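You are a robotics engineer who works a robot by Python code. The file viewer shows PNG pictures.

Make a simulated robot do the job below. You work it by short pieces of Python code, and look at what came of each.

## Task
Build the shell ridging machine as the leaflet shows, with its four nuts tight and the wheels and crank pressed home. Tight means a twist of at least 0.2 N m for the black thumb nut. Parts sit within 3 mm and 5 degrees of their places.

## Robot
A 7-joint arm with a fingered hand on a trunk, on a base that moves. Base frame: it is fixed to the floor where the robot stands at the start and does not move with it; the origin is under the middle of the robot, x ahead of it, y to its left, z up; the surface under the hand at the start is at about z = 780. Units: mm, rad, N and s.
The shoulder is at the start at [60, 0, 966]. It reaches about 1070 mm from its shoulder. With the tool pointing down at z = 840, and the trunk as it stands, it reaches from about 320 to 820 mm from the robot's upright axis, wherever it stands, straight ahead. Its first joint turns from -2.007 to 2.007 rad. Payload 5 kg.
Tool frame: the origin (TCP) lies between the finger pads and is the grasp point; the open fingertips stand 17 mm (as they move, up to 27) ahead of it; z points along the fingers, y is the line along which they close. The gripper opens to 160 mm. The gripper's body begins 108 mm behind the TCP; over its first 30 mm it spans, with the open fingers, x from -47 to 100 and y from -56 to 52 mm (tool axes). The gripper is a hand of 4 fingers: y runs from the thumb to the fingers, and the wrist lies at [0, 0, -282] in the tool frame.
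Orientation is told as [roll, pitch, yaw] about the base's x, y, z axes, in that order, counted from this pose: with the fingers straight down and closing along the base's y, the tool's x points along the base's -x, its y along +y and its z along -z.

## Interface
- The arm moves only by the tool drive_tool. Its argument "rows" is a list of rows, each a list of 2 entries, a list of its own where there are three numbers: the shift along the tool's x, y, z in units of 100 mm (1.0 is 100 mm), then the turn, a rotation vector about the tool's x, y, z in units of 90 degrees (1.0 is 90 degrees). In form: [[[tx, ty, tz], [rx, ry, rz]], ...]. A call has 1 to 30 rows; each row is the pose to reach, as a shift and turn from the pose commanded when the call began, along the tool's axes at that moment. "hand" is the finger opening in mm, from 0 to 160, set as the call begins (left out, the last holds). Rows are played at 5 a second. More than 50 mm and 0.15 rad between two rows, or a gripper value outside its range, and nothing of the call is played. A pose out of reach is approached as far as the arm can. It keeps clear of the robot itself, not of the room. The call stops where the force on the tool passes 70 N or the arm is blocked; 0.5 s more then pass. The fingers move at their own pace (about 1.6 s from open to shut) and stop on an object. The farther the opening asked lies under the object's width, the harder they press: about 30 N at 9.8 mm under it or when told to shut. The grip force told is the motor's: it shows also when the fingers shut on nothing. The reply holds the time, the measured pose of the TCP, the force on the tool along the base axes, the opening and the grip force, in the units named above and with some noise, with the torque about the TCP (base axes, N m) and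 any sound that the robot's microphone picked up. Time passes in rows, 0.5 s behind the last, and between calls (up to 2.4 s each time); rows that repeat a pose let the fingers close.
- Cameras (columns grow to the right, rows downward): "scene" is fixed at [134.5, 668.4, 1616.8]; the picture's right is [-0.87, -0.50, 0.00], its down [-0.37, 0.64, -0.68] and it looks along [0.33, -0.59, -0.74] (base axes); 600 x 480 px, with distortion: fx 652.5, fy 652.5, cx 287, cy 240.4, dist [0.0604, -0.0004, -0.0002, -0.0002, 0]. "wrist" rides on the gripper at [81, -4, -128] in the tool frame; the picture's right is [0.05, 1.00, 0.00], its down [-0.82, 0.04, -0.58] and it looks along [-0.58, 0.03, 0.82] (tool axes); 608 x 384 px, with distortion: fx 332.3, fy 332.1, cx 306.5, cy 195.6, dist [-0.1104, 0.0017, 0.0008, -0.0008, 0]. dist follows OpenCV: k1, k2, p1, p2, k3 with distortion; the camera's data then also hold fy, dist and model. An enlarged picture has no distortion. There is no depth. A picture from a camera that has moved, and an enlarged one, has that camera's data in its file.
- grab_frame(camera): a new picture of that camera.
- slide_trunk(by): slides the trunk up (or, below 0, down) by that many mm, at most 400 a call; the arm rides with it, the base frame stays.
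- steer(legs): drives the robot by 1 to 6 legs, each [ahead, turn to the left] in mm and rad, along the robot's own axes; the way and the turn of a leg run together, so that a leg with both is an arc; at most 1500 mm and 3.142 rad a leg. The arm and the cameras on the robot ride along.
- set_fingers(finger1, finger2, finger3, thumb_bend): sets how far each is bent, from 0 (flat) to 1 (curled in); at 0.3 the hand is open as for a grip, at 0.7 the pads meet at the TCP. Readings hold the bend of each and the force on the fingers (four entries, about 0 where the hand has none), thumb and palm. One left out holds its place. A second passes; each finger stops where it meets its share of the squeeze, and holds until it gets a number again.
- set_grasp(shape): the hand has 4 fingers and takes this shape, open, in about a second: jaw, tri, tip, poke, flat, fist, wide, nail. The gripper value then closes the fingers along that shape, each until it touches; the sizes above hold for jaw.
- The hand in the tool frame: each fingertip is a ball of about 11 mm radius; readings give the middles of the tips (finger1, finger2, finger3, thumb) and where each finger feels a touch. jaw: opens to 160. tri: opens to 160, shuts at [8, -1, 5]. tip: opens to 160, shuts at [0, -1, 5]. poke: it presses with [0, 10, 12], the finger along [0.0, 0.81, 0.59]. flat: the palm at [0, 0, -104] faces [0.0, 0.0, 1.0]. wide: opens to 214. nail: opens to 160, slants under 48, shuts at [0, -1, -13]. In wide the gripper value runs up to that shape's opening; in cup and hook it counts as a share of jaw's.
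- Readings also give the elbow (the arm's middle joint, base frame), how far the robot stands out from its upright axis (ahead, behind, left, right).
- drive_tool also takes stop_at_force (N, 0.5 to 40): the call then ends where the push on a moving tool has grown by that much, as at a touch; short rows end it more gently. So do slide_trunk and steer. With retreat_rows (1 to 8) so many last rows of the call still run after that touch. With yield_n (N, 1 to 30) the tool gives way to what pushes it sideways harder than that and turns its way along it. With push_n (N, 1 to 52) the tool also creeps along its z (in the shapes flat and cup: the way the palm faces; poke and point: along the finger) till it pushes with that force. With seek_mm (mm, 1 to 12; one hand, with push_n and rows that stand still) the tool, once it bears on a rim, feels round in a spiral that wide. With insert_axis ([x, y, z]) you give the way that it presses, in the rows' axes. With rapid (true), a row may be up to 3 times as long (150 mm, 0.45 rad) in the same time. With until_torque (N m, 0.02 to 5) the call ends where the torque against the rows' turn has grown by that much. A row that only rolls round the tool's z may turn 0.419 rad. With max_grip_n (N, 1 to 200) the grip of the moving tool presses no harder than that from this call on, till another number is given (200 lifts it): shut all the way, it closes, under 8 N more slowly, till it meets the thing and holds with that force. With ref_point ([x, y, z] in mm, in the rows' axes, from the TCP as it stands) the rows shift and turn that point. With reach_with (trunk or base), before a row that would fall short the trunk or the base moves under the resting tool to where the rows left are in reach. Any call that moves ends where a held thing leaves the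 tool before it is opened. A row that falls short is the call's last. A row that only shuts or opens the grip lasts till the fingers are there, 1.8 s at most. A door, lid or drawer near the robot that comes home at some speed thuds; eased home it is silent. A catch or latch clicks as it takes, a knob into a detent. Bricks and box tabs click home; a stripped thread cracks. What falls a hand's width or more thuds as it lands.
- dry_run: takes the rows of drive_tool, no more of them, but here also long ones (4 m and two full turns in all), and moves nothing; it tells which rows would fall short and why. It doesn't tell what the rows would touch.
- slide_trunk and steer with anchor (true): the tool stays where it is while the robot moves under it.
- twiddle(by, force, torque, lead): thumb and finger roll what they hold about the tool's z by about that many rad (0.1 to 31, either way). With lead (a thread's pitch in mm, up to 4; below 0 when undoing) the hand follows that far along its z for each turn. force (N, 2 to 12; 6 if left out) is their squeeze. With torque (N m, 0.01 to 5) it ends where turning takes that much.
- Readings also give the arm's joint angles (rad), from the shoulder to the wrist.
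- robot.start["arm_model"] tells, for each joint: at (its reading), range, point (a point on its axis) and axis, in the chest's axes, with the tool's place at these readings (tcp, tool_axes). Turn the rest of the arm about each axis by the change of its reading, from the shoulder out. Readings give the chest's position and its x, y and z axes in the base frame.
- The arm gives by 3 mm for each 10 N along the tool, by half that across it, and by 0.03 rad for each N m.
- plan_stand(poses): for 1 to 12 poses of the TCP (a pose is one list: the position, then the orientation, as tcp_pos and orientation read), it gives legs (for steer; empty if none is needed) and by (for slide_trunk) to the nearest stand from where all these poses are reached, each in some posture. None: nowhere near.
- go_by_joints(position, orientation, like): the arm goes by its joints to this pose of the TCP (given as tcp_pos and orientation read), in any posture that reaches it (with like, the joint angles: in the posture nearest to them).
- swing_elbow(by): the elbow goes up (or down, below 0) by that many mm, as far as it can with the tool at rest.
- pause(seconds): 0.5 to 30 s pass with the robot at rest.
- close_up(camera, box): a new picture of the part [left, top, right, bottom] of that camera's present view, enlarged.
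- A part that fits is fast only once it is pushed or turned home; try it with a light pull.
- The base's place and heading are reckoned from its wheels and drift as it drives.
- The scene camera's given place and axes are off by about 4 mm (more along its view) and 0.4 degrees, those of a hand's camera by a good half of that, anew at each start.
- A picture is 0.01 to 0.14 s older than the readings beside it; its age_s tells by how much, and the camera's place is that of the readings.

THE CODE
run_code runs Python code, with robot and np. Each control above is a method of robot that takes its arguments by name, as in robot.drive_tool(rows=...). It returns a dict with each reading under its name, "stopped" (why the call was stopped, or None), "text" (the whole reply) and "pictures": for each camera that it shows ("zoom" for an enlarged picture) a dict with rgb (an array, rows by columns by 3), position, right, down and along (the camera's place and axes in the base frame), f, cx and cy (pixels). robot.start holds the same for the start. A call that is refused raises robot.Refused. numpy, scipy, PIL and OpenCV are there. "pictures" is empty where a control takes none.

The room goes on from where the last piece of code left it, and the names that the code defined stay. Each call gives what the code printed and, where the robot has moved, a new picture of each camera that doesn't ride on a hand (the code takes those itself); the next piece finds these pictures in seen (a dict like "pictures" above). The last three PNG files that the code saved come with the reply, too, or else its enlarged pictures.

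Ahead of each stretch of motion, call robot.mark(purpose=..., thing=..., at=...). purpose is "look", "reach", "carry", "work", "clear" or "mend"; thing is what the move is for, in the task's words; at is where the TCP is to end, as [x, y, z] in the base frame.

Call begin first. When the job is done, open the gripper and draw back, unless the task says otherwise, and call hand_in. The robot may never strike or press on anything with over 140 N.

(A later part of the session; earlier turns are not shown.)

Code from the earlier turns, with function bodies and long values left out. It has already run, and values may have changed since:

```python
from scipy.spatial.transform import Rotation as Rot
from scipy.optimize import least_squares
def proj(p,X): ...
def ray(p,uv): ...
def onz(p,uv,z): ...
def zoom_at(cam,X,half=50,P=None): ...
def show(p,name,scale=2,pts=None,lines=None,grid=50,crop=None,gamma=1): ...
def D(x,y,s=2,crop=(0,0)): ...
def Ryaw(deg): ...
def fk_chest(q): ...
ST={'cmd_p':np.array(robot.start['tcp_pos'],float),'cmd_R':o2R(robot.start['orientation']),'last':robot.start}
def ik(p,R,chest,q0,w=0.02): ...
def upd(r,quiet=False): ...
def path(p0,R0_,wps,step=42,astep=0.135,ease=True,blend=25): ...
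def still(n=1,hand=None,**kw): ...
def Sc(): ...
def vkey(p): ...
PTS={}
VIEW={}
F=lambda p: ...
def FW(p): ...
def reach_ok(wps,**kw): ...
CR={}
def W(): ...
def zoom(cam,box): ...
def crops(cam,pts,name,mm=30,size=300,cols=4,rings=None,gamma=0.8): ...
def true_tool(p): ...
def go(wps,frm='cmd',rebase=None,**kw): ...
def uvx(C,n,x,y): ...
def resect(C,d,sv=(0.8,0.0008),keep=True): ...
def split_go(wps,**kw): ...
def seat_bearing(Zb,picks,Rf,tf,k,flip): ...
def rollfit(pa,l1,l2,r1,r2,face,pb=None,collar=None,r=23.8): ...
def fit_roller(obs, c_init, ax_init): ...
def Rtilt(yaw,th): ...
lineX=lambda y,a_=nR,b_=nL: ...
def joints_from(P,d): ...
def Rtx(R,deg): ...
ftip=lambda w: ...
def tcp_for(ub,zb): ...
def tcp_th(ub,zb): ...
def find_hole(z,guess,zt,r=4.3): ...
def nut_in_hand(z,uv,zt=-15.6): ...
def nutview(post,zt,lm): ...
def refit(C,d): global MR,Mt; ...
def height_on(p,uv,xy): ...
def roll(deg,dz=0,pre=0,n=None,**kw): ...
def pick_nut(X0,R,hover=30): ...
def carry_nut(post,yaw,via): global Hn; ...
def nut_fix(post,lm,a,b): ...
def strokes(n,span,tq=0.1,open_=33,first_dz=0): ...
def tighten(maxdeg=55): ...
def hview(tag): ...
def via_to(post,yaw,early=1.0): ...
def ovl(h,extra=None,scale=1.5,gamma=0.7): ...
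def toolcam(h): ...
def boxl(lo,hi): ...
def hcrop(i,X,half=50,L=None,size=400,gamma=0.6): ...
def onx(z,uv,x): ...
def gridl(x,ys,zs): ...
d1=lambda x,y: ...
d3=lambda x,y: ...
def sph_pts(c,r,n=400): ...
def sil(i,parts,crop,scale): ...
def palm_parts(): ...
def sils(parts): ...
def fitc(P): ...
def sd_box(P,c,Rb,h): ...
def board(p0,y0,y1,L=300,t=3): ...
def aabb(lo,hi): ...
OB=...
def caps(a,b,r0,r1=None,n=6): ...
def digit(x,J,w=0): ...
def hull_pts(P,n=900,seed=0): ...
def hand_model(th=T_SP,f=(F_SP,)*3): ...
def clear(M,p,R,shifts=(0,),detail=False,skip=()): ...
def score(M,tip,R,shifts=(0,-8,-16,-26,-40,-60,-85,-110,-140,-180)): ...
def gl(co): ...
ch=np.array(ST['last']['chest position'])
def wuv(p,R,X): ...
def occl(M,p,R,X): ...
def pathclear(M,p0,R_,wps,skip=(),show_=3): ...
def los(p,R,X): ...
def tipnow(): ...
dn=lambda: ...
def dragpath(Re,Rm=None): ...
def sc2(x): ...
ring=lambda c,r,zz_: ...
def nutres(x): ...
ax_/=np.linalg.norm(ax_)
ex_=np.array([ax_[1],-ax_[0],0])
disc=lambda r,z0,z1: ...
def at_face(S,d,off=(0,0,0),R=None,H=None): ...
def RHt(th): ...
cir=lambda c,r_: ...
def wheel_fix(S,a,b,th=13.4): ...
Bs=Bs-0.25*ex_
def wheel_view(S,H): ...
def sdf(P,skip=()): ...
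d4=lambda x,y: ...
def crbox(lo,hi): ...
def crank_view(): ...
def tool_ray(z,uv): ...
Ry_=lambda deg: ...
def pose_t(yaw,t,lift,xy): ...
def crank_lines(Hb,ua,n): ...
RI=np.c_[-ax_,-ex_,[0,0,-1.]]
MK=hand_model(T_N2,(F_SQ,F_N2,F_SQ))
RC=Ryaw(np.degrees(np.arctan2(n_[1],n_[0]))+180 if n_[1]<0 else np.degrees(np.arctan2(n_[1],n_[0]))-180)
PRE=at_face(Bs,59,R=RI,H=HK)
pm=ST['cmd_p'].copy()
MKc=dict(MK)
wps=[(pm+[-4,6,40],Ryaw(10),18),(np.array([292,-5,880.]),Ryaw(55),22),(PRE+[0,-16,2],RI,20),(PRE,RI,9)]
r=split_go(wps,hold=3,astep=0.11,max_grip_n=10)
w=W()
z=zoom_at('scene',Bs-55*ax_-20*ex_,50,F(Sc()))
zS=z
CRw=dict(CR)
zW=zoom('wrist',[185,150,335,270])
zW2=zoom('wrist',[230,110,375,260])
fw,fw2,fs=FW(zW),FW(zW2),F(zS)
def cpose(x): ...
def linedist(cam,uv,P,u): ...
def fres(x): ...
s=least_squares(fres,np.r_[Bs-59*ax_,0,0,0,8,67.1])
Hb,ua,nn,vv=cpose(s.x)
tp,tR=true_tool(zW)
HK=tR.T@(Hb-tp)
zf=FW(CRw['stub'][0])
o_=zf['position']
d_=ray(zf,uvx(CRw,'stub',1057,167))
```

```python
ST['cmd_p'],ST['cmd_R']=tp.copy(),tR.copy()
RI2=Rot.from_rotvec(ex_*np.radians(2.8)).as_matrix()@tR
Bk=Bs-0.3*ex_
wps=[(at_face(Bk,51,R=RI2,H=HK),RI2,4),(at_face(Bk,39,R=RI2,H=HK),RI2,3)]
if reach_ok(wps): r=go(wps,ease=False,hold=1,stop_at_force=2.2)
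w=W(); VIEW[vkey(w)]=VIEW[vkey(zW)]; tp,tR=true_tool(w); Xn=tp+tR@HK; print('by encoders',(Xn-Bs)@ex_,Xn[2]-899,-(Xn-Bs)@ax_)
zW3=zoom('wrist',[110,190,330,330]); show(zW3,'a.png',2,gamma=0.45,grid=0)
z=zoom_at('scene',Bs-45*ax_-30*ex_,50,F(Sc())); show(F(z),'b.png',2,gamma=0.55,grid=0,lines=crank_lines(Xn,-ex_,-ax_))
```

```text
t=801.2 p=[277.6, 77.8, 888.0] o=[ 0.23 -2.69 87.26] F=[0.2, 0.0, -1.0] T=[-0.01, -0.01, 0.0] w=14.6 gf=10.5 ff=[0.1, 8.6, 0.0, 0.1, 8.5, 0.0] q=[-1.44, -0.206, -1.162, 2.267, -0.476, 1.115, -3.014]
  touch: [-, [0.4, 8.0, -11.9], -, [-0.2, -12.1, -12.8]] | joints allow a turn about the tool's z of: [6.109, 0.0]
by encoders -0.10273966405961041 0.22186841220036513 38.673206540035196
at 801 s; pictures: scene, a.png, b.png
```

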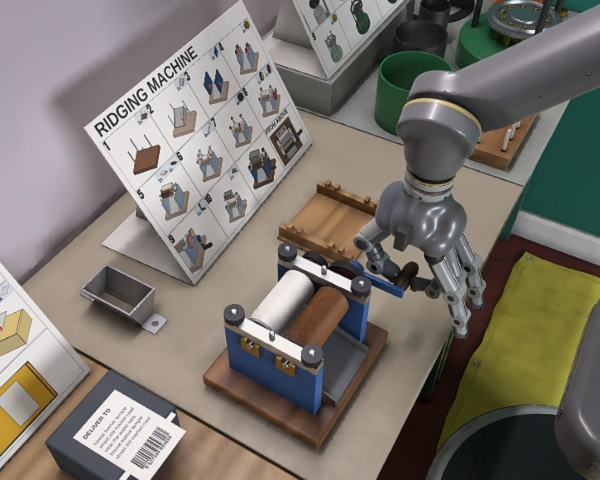

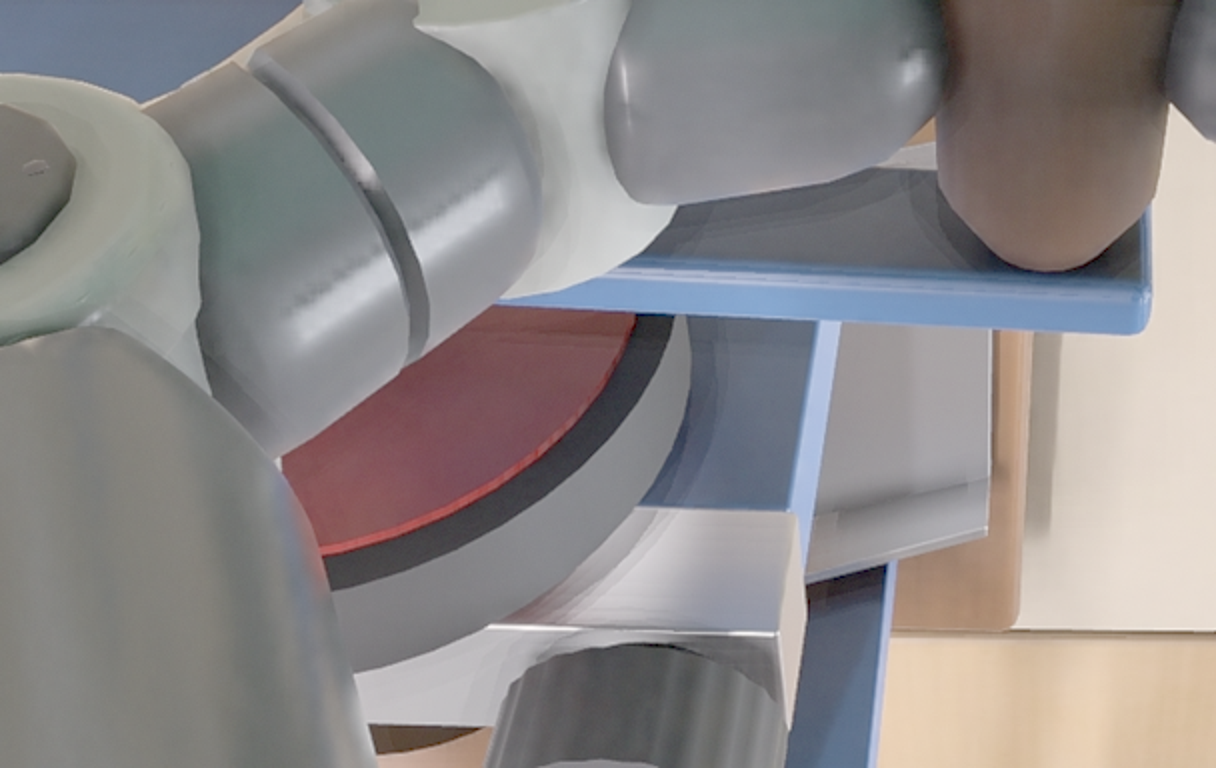

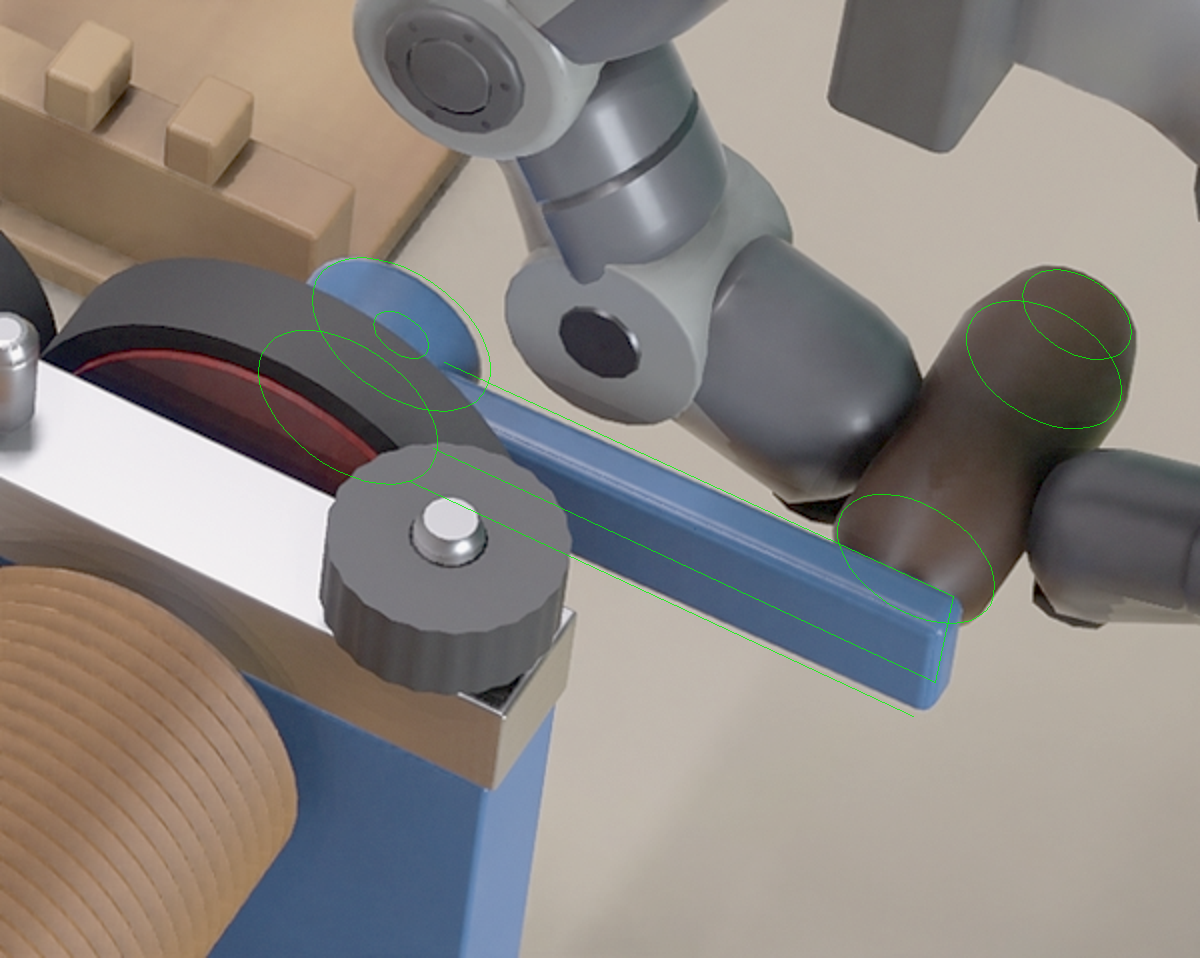

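```python
robot.mark(purpose='work',thing='crank',at=list(map(float,at_face(Bk,31,R=RI2,H=HK))))
r=go([(at_face(Bk,29.3,R=RI2,H=HK),RI2,1.6)],ease=False,hold=2,stop_at_force=4,hand=0,max_grip_n=20); print(r['text'].split('\n')[-1],r['fingertips'])
def crank_look():
    w=W(); VIEW[vkey(w)]=VIEW[vkey(zW)]; tp,tR=true_tool(w); Xn=tp+tR@HK; print('by encoders',(Xn-Bs)@ex_,Xn[2]-899,-(Xn-Bs)@ax_)
    show(zoom('wrist',[110,190,330,330]),'a.png',1.6,gamma=0.45,grid=0)
    z=zoom_at('scene',Bs-45*ax_-30*ex_,50,F(Sc())); show(F(z),'b.png',2,gamma=0.55,grid=0,lines=crank_lines(Bs-31.5*ax_,-ex_,-ax_),pts=[PTS['postC']])
crank_look()
```

```text
t=803.4 p=[279.1, 84.8, 889.4] o=[ 0.11 -2.92 87.15] F=[0.4, -5.4, -1.3] T=[0.04, 0.03, 0.0] w=14.0 gf=20.2 ff=[0.0, 18.3, 0.0, 0.0, 18.2, 0.1] q=[-1.449, -0.195, -1.159, 2.262, -0.461, 1.114, -3.007]
  STOPPED: stopped in row 8: the force on the tool changed by as much as was asked; the commanded pose now lies on the row's line, as far along as the tool got
  touch: [-, [0.1, 9.2, -13.0], -, [0.3, -12.6, -11.0]] | joints allow a turn about the tool's z of: [6.109, 0.0] | heard: snap | stopped in row 8: the force on the tool changed by as much as was asked; the commanded pose now lies on the row's line, as far along as the tool got
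stopped in row 8: the force on the tool changed by as much as was asked; the commanded pose now lies on the row's line, as far along as the tool got [[29.6, 95.5, 3.9], [0.3, 16.0, -11.9], [-29.2, 94.0, 3.9], [0.1, -21.7, -13.8]]
by encoders 0.7302075983417272 1.572040523256078 31.756994055082224
at 803 s; pictures: scene, a.png, b.png
```

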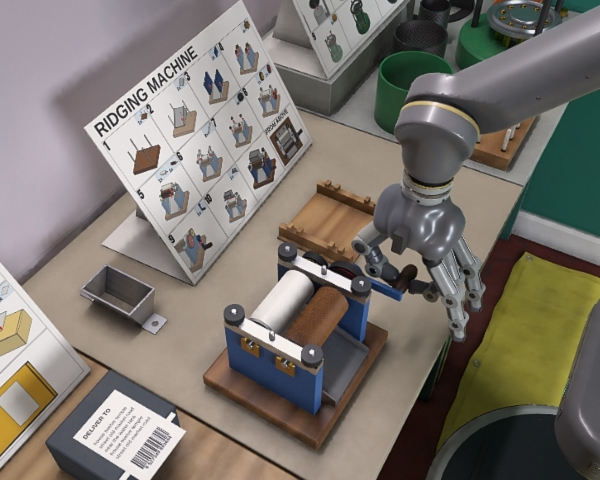

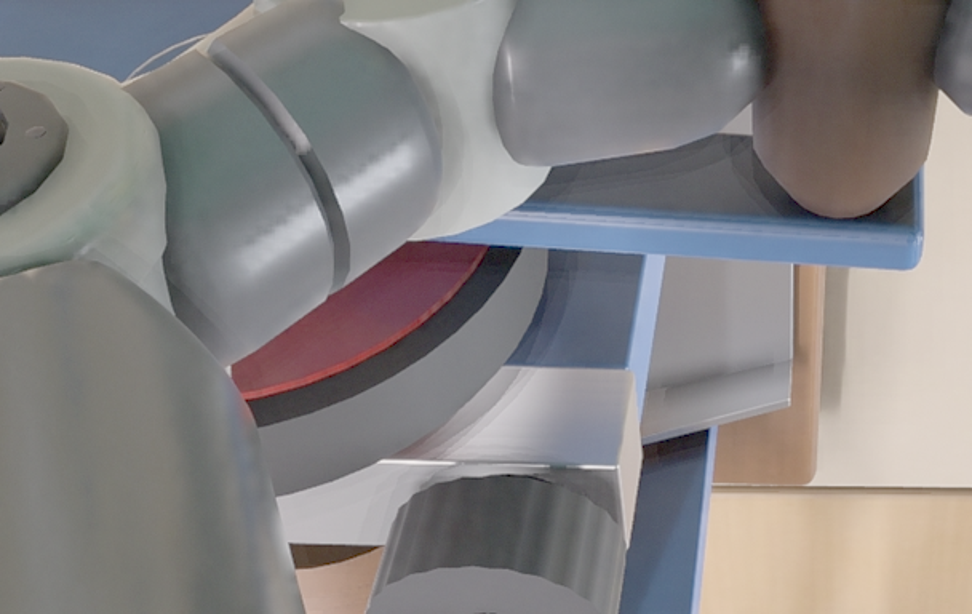

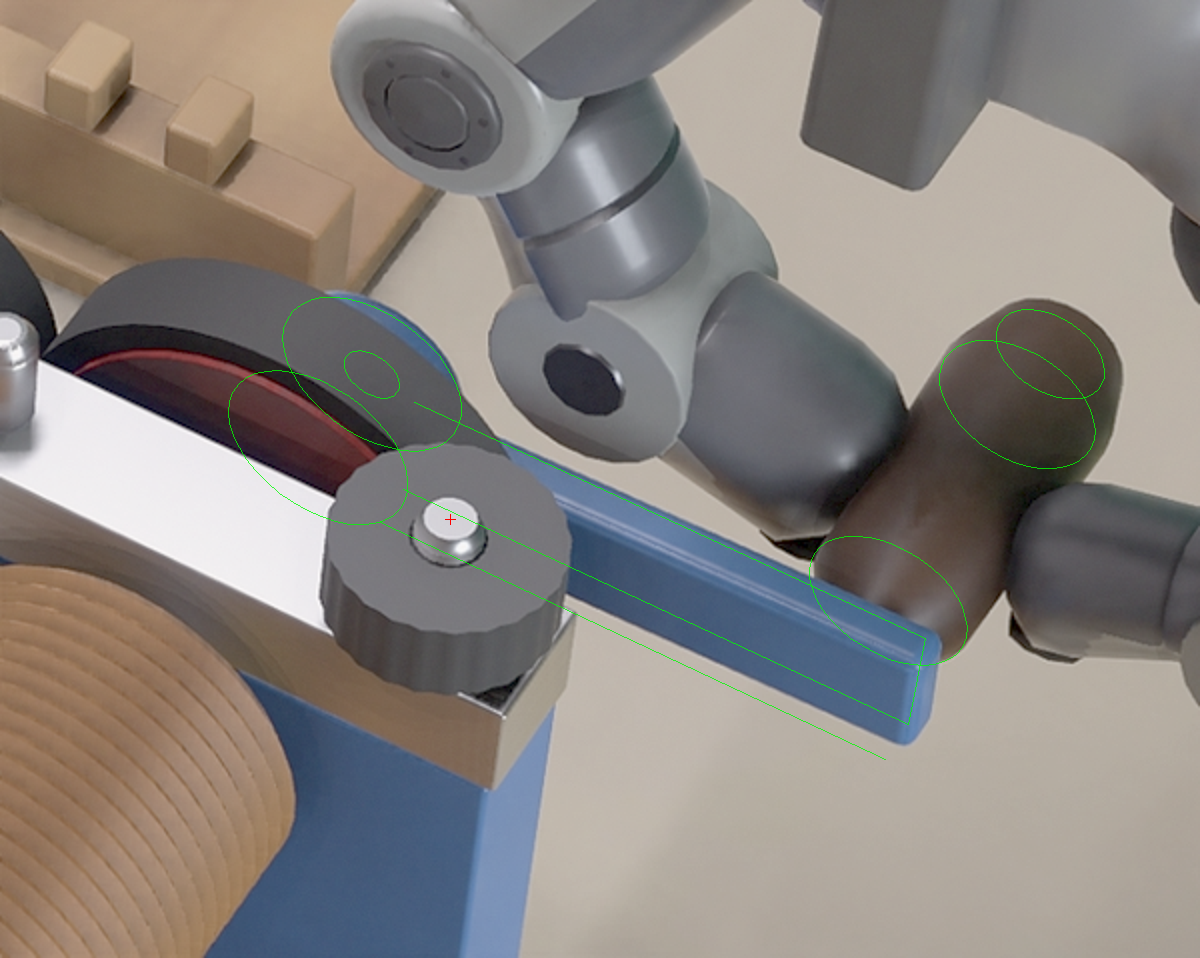

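```python
pc=ST['cmd_p'].copy(); Rc_=ST['cmd_R'].copy()
r=go([(pc-5.2*ax_,Rc_,1.4)],ease=False,hold=2)
crank_look()
```

```text
t=804.6 p=[278.8, 81.3, 889.6] o=[ 0.23 -2.86 87.32] F=[0.6, 0.3, -1.0] T=[0.01, 0.06, 0.07] w=13.9 gf=19.4 ff=[0.0, 18.3, 0.0, 0.0, 18.2, 0.0] q=[-1.442, -0.202, -1.157, 2.262, -0.471, 1.119, -3.012]
  mean force: [-0.26, 0.8, -0.95] | touch: [-, [0.4, 8.8, -13.1], -, [0.0, -12.5, -12.5]] | joints allow a turn about the tool's z of: [6.109, 0.0]
by encoders 0.7227904206842218 1.77810315359784 35.00539779907258
at 805 s; pictures: scene, a.png, b.png
```

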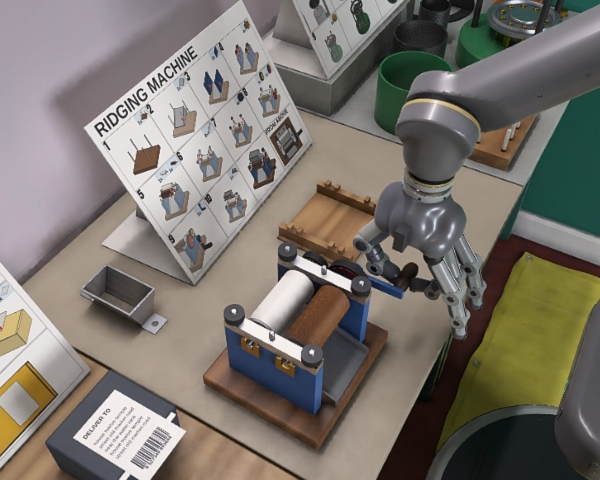

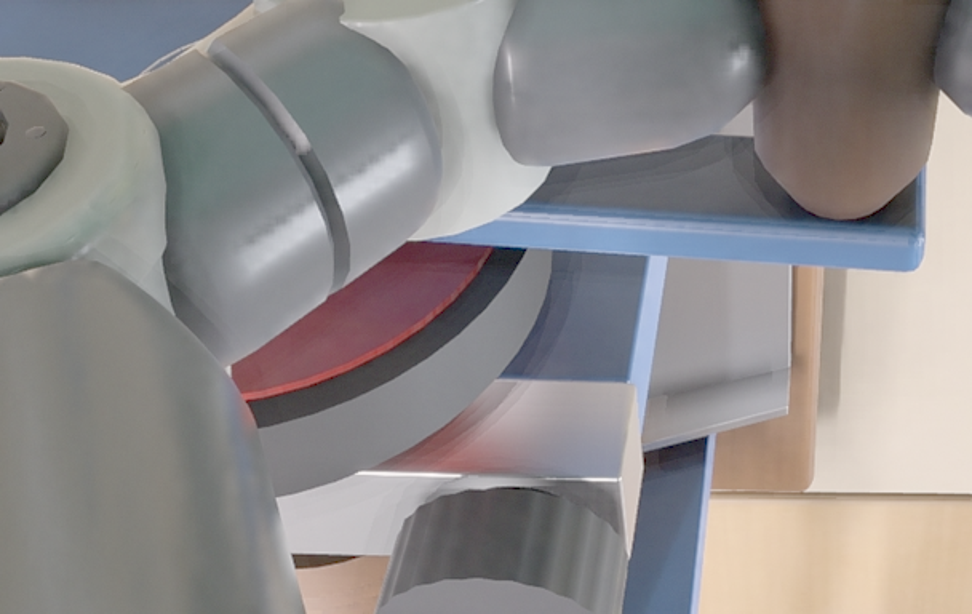

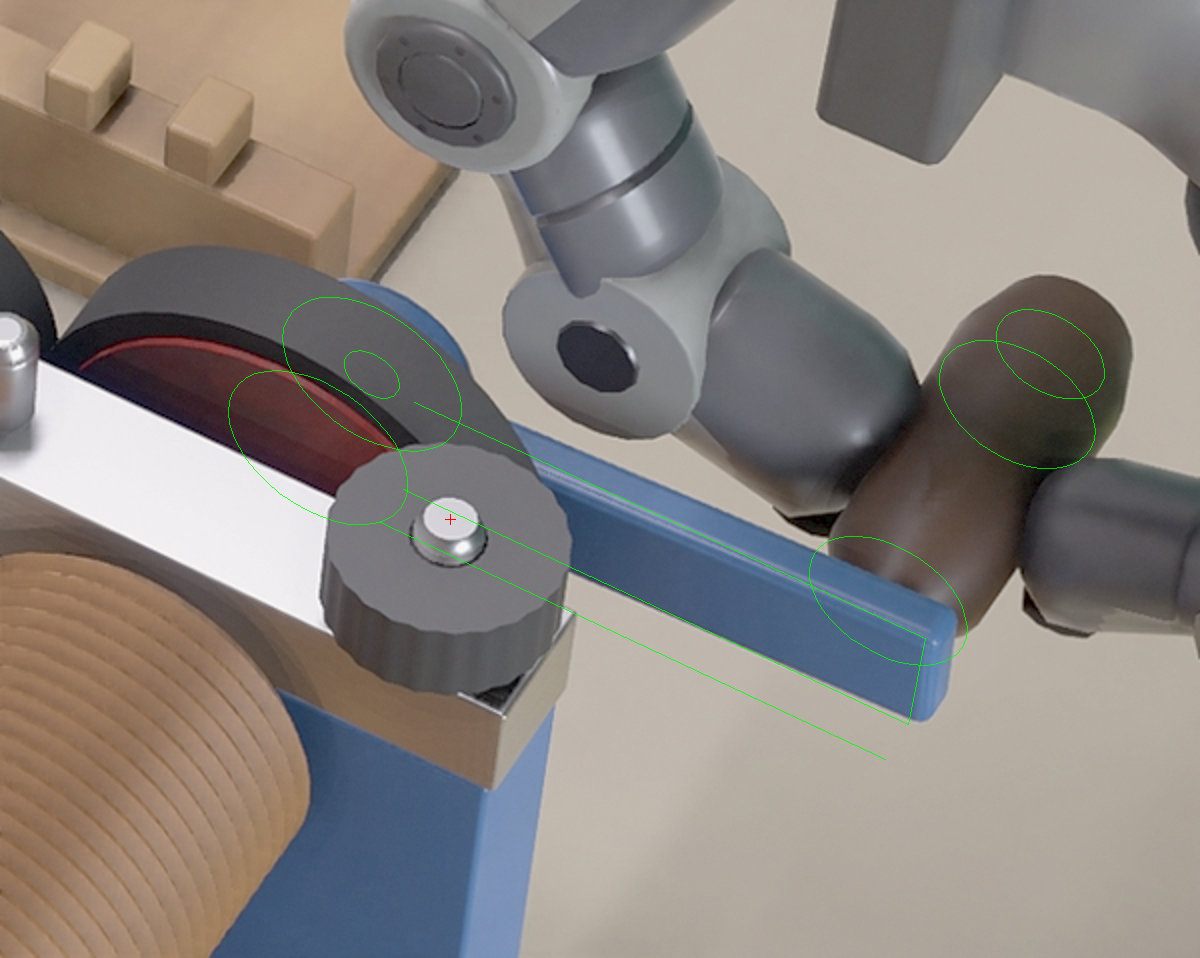

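```python
r=go([(pc-7.2*ax_,Rc_,1.0)],ease=False,hold=2)
show(zoom('wrist',[110,190,330,330]),'a.png',1.6,gamma=0.45,grid=0)
zH=zoom('scene',[70,255,180,343]); show(F(zH),'b.png',2,gamma=0.6,grid=50,pts=[PTS['hop_h1'],PTS['hop_t1'],PTS['hop_t2']])
zL=zoom('scene',[205,150,305,230]); show(zL,'d.png',2,gamma=0.8,grid=0)
```

```text
t=805.7 p=[278.9, 80.0, 889.1] o=[ 0.29 -2.69 87.43] F=[1.6, 3.5, -0.7] T=[-0.02, 0.03, 0.08] w=13.9 gf=19.9 ff=[0.0, 17.9, 0.1, 0.0, 19.0, 0.1] q=[-1.438, -0.204, -1.155, 2.264, -0.475, 1.119, -3.012]
  mean force: [2.12, 3.47, -0.91] | touch: [-, [-0.4, 8.6, -12.9], -, [0.2, -12.2, -13.4]] | joints allow a turn about the tool's z of: [6.109, 0.0]
at 806 s; pictures: scene, a.png, b.png, d.png
```

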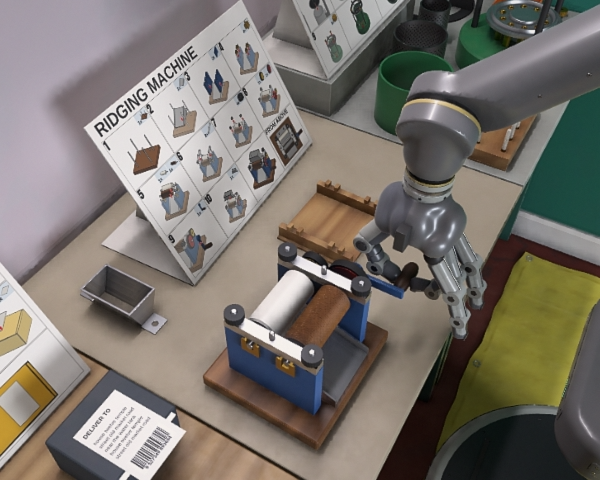

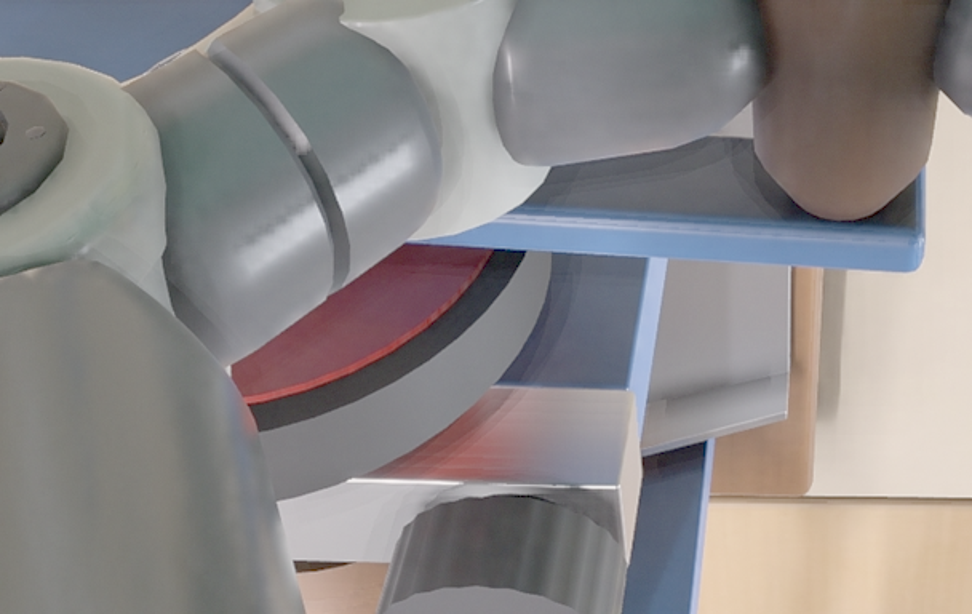

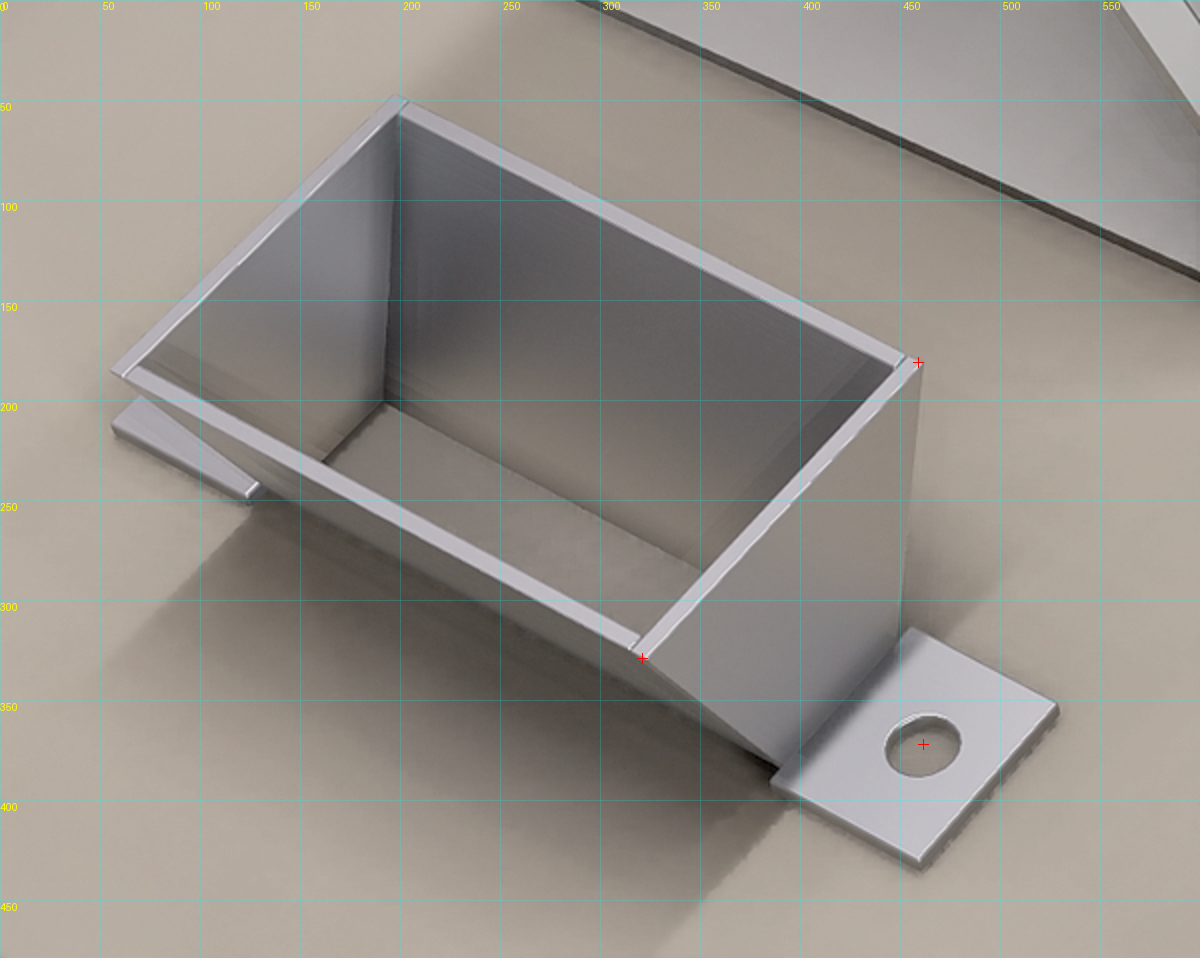

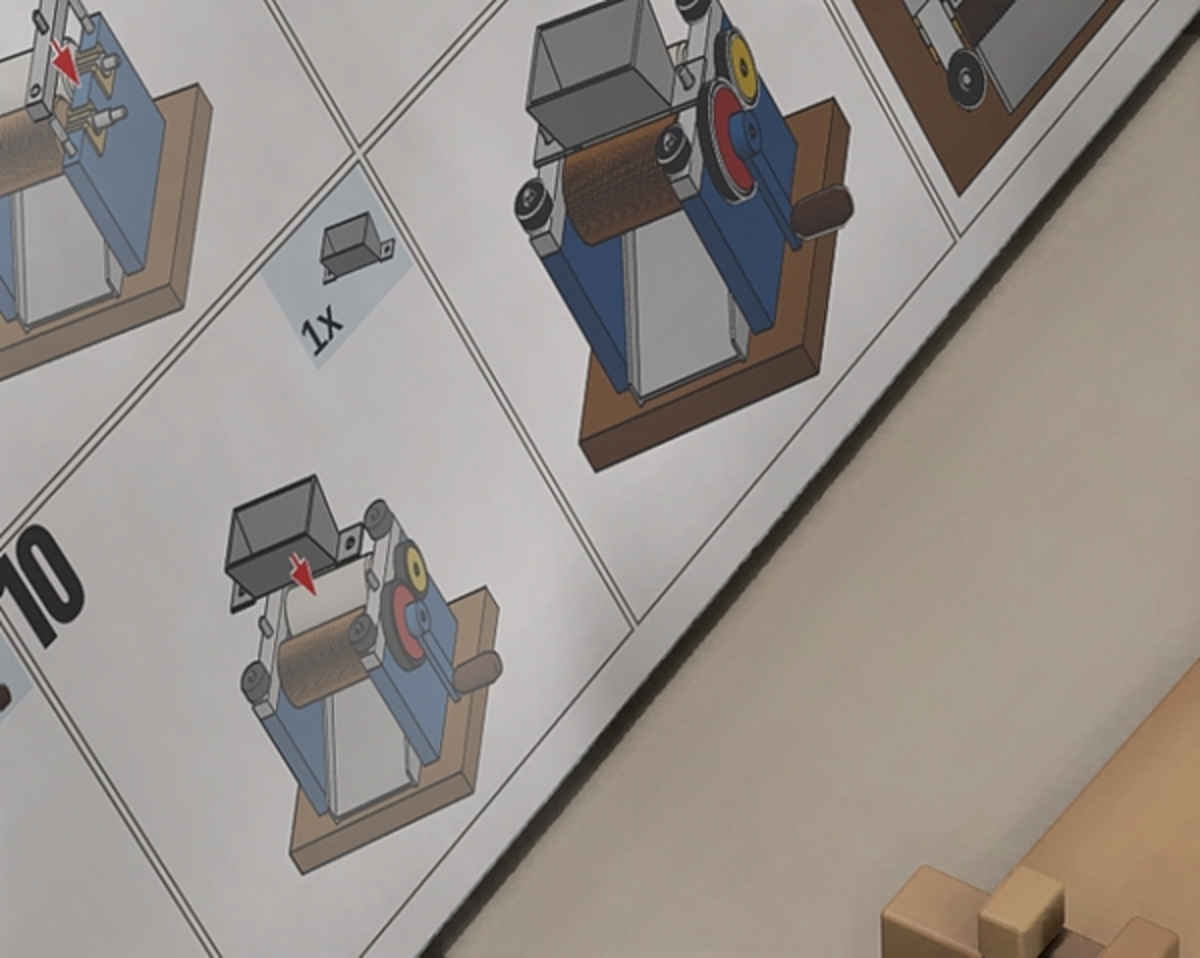

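```python
robot.mark(purpose='clear',thing='crank',at=list(map(float,pc+[0,-5,105])))
r=go([(pc-3.0*ax_,Rc_,2.5)],ease=False,hold=1)
r=still(3,hand=46); print(r['text'].split('\n')[-1])
p1=ST['cmd_p'].copy()
r=split_go([(p1+[0,-4,30],Rc_,15),(p1+[15,-6,105],Ryaw(72),30)],ease=False); print(r['text'].split('\n')[-1])
z=zoom_at('scene',Bs-45*ax_-[0,0,25],60,F(Sc())); show(F(z),'b.png',2,gamma=0.55,grid=0,lines=crank_lines(Bs-32.5*ax_,np.array([0,0,-1.]),-ax_),pts=[PTS['postC']])
w=W(); show(FW(w),'a.png',2,gamma=0.55,grid=0,lines=crank_lines(Bs-32.5*ax_,np.array([0,0,-1.]),-ax_))
```

```text
t=806.5 p=[276.9, 82.3, 888.6] o=[ 0.23 -2.98 87.43] F=[-0.1, 0.0, -1.0] T=[-0.04, 0.03, 0.01] w=13.9 gf=20.1 ff=[0.0, 18.2, 0.0, 0.0, 17.9, 0.0] q=[-1.442, -0.201, -1.154, 2.264, -0.469, 1.117, -3.009]
  touch: [-, [-0.5, 9.2, -13.1], -, [-0.3, -12.1, -12.6]] | joints allow a turn about the tool's z of: [6.109, 0.0]
t=808.4 p=[277.0, 82.7, 888.8] o=[ 0.11 -2.98 87.43] F=[0.5, 0.1, -0.2] T=[0.0, 0.01, 0.02] w=48.2 gf=0.1 ff=[0.0, 0.1, 0.0, 0.0, 0.0, 0.0] q=[-1.442, -0.201, -1.152, 2.262, -0.469, 1.117, -3.007]
  mean force: [-0.28, -0.01, -0.17] | joints allow a turn about the tool's z of: [6.109, 0.0]
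chest axes: [[1.0, -0.0011, 0.0], [0.0011, 1.0, -0.0001], [0.0, 0.0001, 1.0]]
t=810.6 p=[296.0, 77.5, 993.5] o=[ 0.   -0.23 72.08] F=[-0.7, -0.4, 0.4] T=[-0.02, 0.03, 0.0] w=48.2 gf=0.0 ff=[0.0, 0.0, 0.0, 0.1, 0.0, 0.1] q=[-1.292, -0.251, -0.935, 2.039, -0.644, 1.496, -2.826]
  joints allow a turn about the tool's z of: [5.934, -0.175]
chest axes: [[1.0, -0.0011, 0.0], [0.0011, 1.0, 0.0003], [0.0, -0.0003, 1.0]]
at 811 s; pictures: scene, b.png, a.png
```

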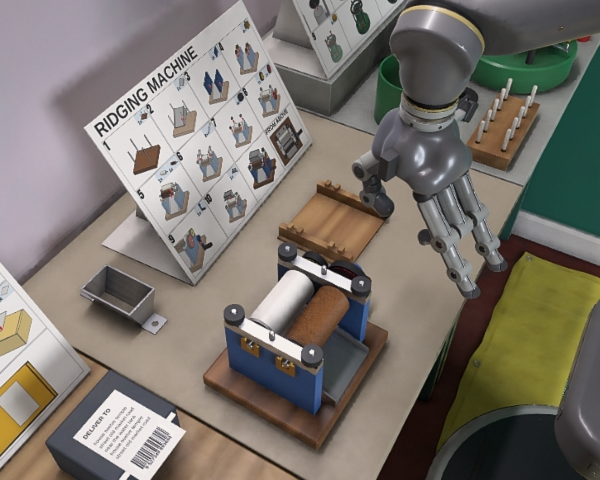

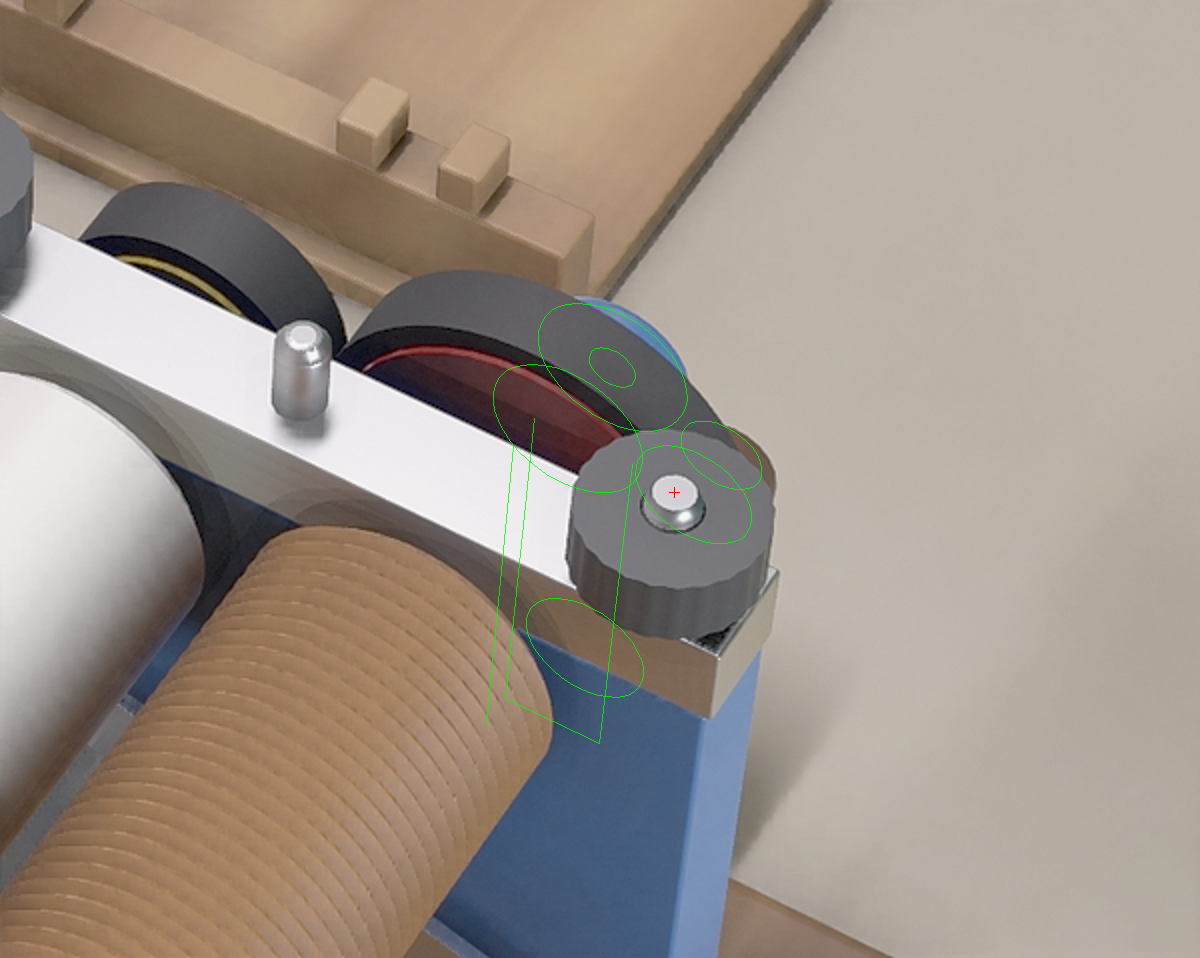

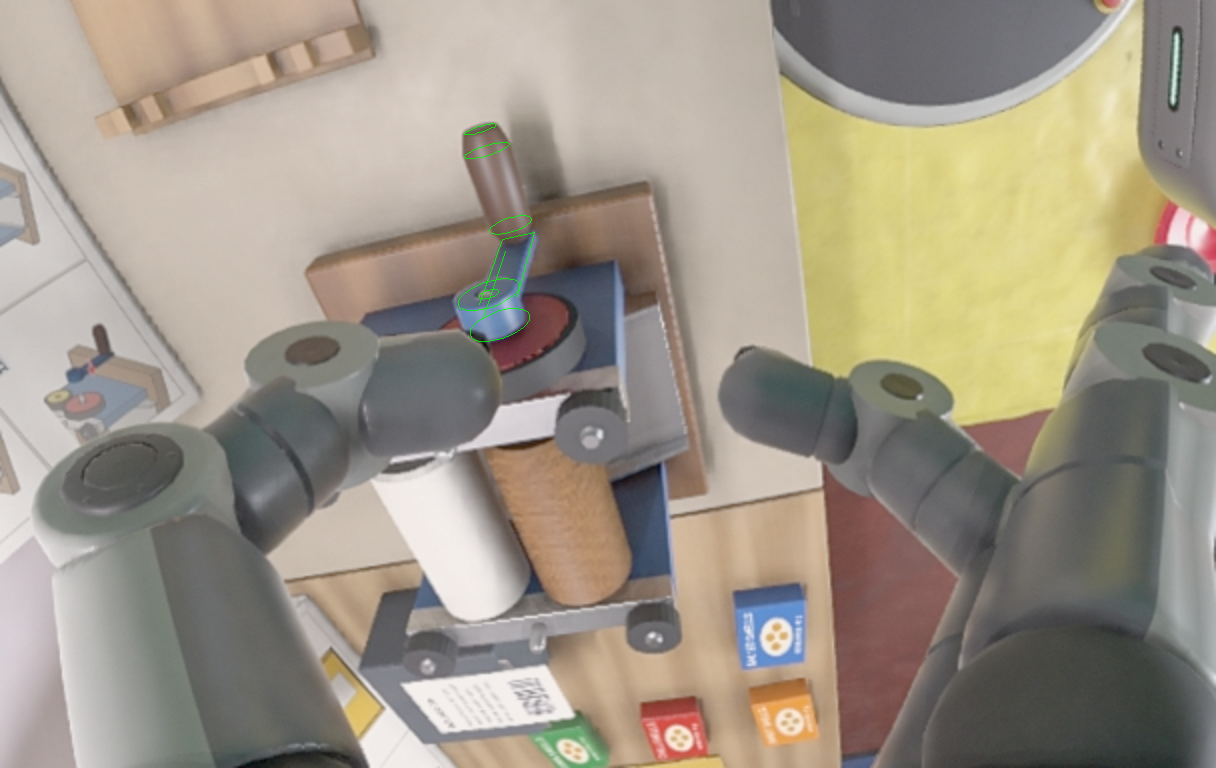

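```python
show(zoom('wrist',[215,125,285,180]),'a.png',1.5,gamma=0.55,grid=0)
zf=F(zH); TCn=np.array([onz(zf,D(*q),827.7) for q in ((110,370),(396,95),(920,362),(642,658))]); print(TCn)
Cx=TCn.mean(0); uh=(TCn[0]+TCn[1]-TCn[2]-TCn[3]); uh/=np.linalg.norm(uh); yawH=np.degrees(np.arctan2(uh[1],uh[0])); print(Cx,yawH,(Cx-PTS['hop_h1'])@uh)
pinL=(PTS['postA']+PTS['postB'])/2; pinL[2]=934.55
crops('scene',{'pinR':PTS['pinR'],'pinL':pinL,'postA':PTS['postA'],'postC':PTS['postC']},'b.png',mm=24,gamma=0.7); CRs=dict(CR)
S_=Sc(); show(F(S_),'d.png',2,gamma=0.8,grid=50,crop=[0,200,300,480])
RG=Ryaw(yawH)@Ry_(-9); print(RG[:,2],(Ryaw(yawH)@Ry_(9))[:,2])
```

```text
[[719.39 278.2  827.7 ]
 [717.69 218.8  827.7 ]
 [620.95 221.26 827.7 ]
 [622.54 280.94 827.7 ]]
[670.14 249.8  827.7 ] -1.5382510846750448 64.47150757446865
[ 0.16 -0.   -0.99] [-0.16  0.   -0.99]
at 811 s; pictures: a.png, b.png, d.png
```

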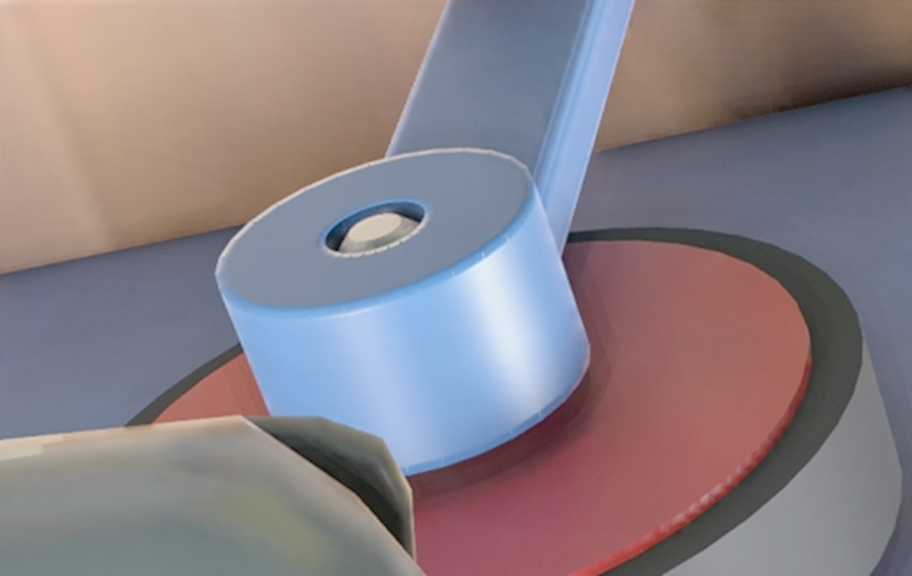

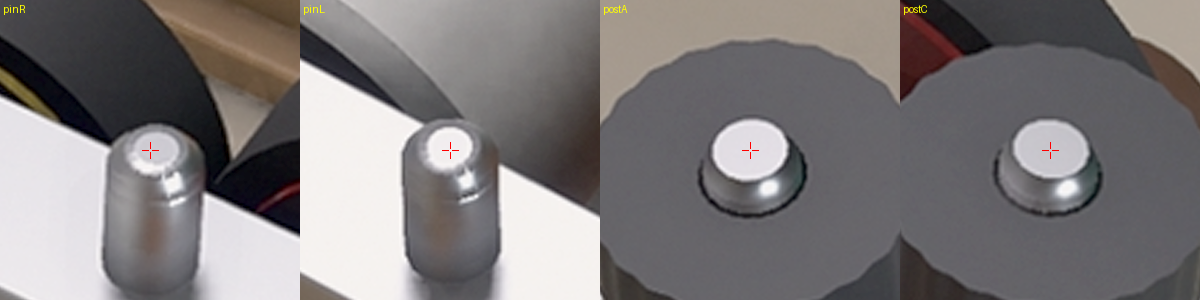

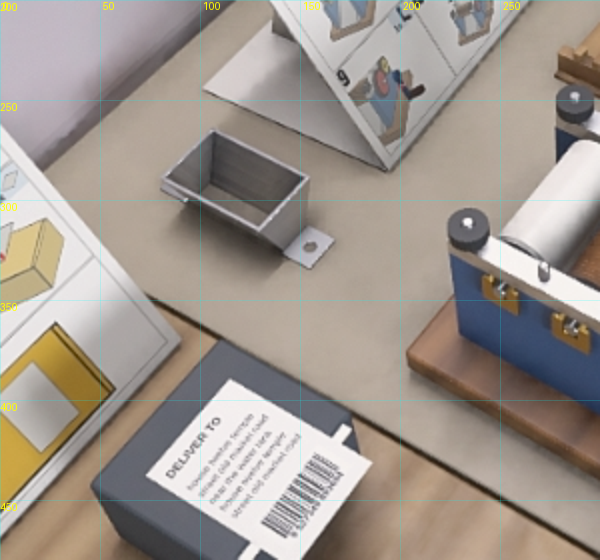

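```python
LN=onz(F(S_),(90,371),785.3); print(LN)
OB['Nboard']=board((LN[0],785.3),LN[1]-1,780); OB['Nbox']=aabb((380,352,775),(560,560,850))
T_J3=[(-39,-110),(-70,-61),(-62,-18),(-50,4)]; F_J3=[(39,-107),(69,-58),(61,-17),(48,6)]
MJo=hand_model(T_J3,(F_J3,)*3)
GH=np.r_[(Cx-9*uh)[:2],815.0]; pG=GH-RG@np.array([0,-1,5]); print(pG)
hov=pG+np.array([-6,0,42])
pm,Rm=ST['cmd_p'].copy(),ST['cmd_R'].copy()
wps=[(np.array([470,205,995.]),Ryaw(22)@Ry_(-3)),(hov+[-35,0,50],RG),(hov,RG,25)]
pathclear(MJo,pm,Rm,wps+[(pG,RG)],show_=6); print(reach_ok(wps+[(pG,RG)]))
q=np.array(ST['last']['joint angles'])
for p,R in path(pm,Rm,wps+[(pG,RG)],40,0.15,False): q,e=ik(p,R,ch,q)
print(np.round(q,2),e,fk_chest(q)[2][3]+ch)
```

```text
[635.04 365.27 785.3 ]
[660.39 251.06 819.94]
   (4.3, 'Lboard', [660.0, 251.0, 820.0])
   (17.8, 'mach', [508.0, 217.0, 974.0])
True
[-0.69  1.11 -0.91  0.87  0.34  1.52 -1.94] 0.0003072896603240104 [ 224.67  207.39 1124.77]
at 811 s; pictures: scene
```

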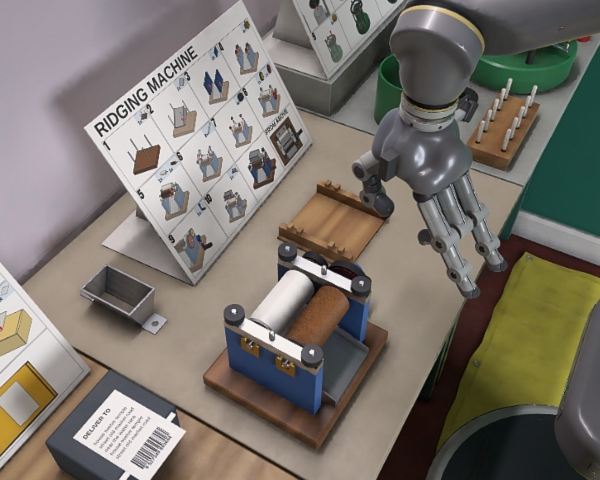

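```python
RG=Rot.from_rotvec([np.radians(-4),0,0]).as_matrix()@Ryaw(yawH)@Ry_(-9); print(RG[:,2])
pG=GH-RG@np.array([0,-1,5]); hov=pG-42*RG[:,2]
wps=[(np.array([475,210,1000.]),Ryaw(22)@Ry_(-3)),(hov+[-35,3,55],RG),(hov,RG,25)]
pathclear(MJo,pm,Rm,wps+[(pG,RG)],show_=6)
if reach_ok(wps+[(pG,RG)]):
    robot.mark(purpose='reach',thing='hopper',at=list(map(float,pG)))
    r=upd(robot.set_grasp(shape='jaw'))
    r=go(wps,hand=74,hold=3); print(r['fingertips'],r['elbow'])
    w=W(); show(FW(w),'a.png',2,gamma=0.7,pts=np.vstack([TCn,PTS['hop_h1'],PTS['L_BL']]))
    z=zoom('scene',[60,160,260,320]); show(F(z),'b.png',1.6,gamma=0.7,grid=0)
```

```text
[ 0.16 -0.07 -0.98]
   (9.5, 'Lboard', [660.0, 251.0, 820.0])
   (22.7, 'mach', [513.0, 223.0, 978.0])
t=811.5 p=[296.0, 78.0, 993.0] o=[ 0.   -0.11 72.14] F=[-0.3, -0.2, -0.9] T=[0.02, 0.01, 0.02] w=159.8 gf=0.0 ff=[0.0, 0.0, 0.1, 0.0, 0.0, 0.0] q=[-1.293, -0.251, -0.935, 2.039, -0.642, 1.496, -2.829]
t=815.2 p=[654.7, 254.5, 861.0] o=[-4.07 -9.11 -0.69] F=[0.9, -0.5, -0.6] T=[0.0, 0.0, 0.02] w=73.4 gf=0.1 ff=[0.0, 0.0, 0.0, 0.0, 0.2, 0.0] q=[-0.723, 1.115, -0.984, 0.787, 0.257, 1.655, -1.95]
  mean force: [-0.01, 0.19, -0.66] | joints allow a turn about the tool's z of: [5.411, -1.222]
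[[30.0, 46.4, 5.7], [-0.2, 47.8, 6.2], [-30.0, 47.6, 5.8], [0.4, -48.8, 4.2]] [221.7, 210.7, 1123.9]
at 815 s; pictures: scene, a.png, b.png
```

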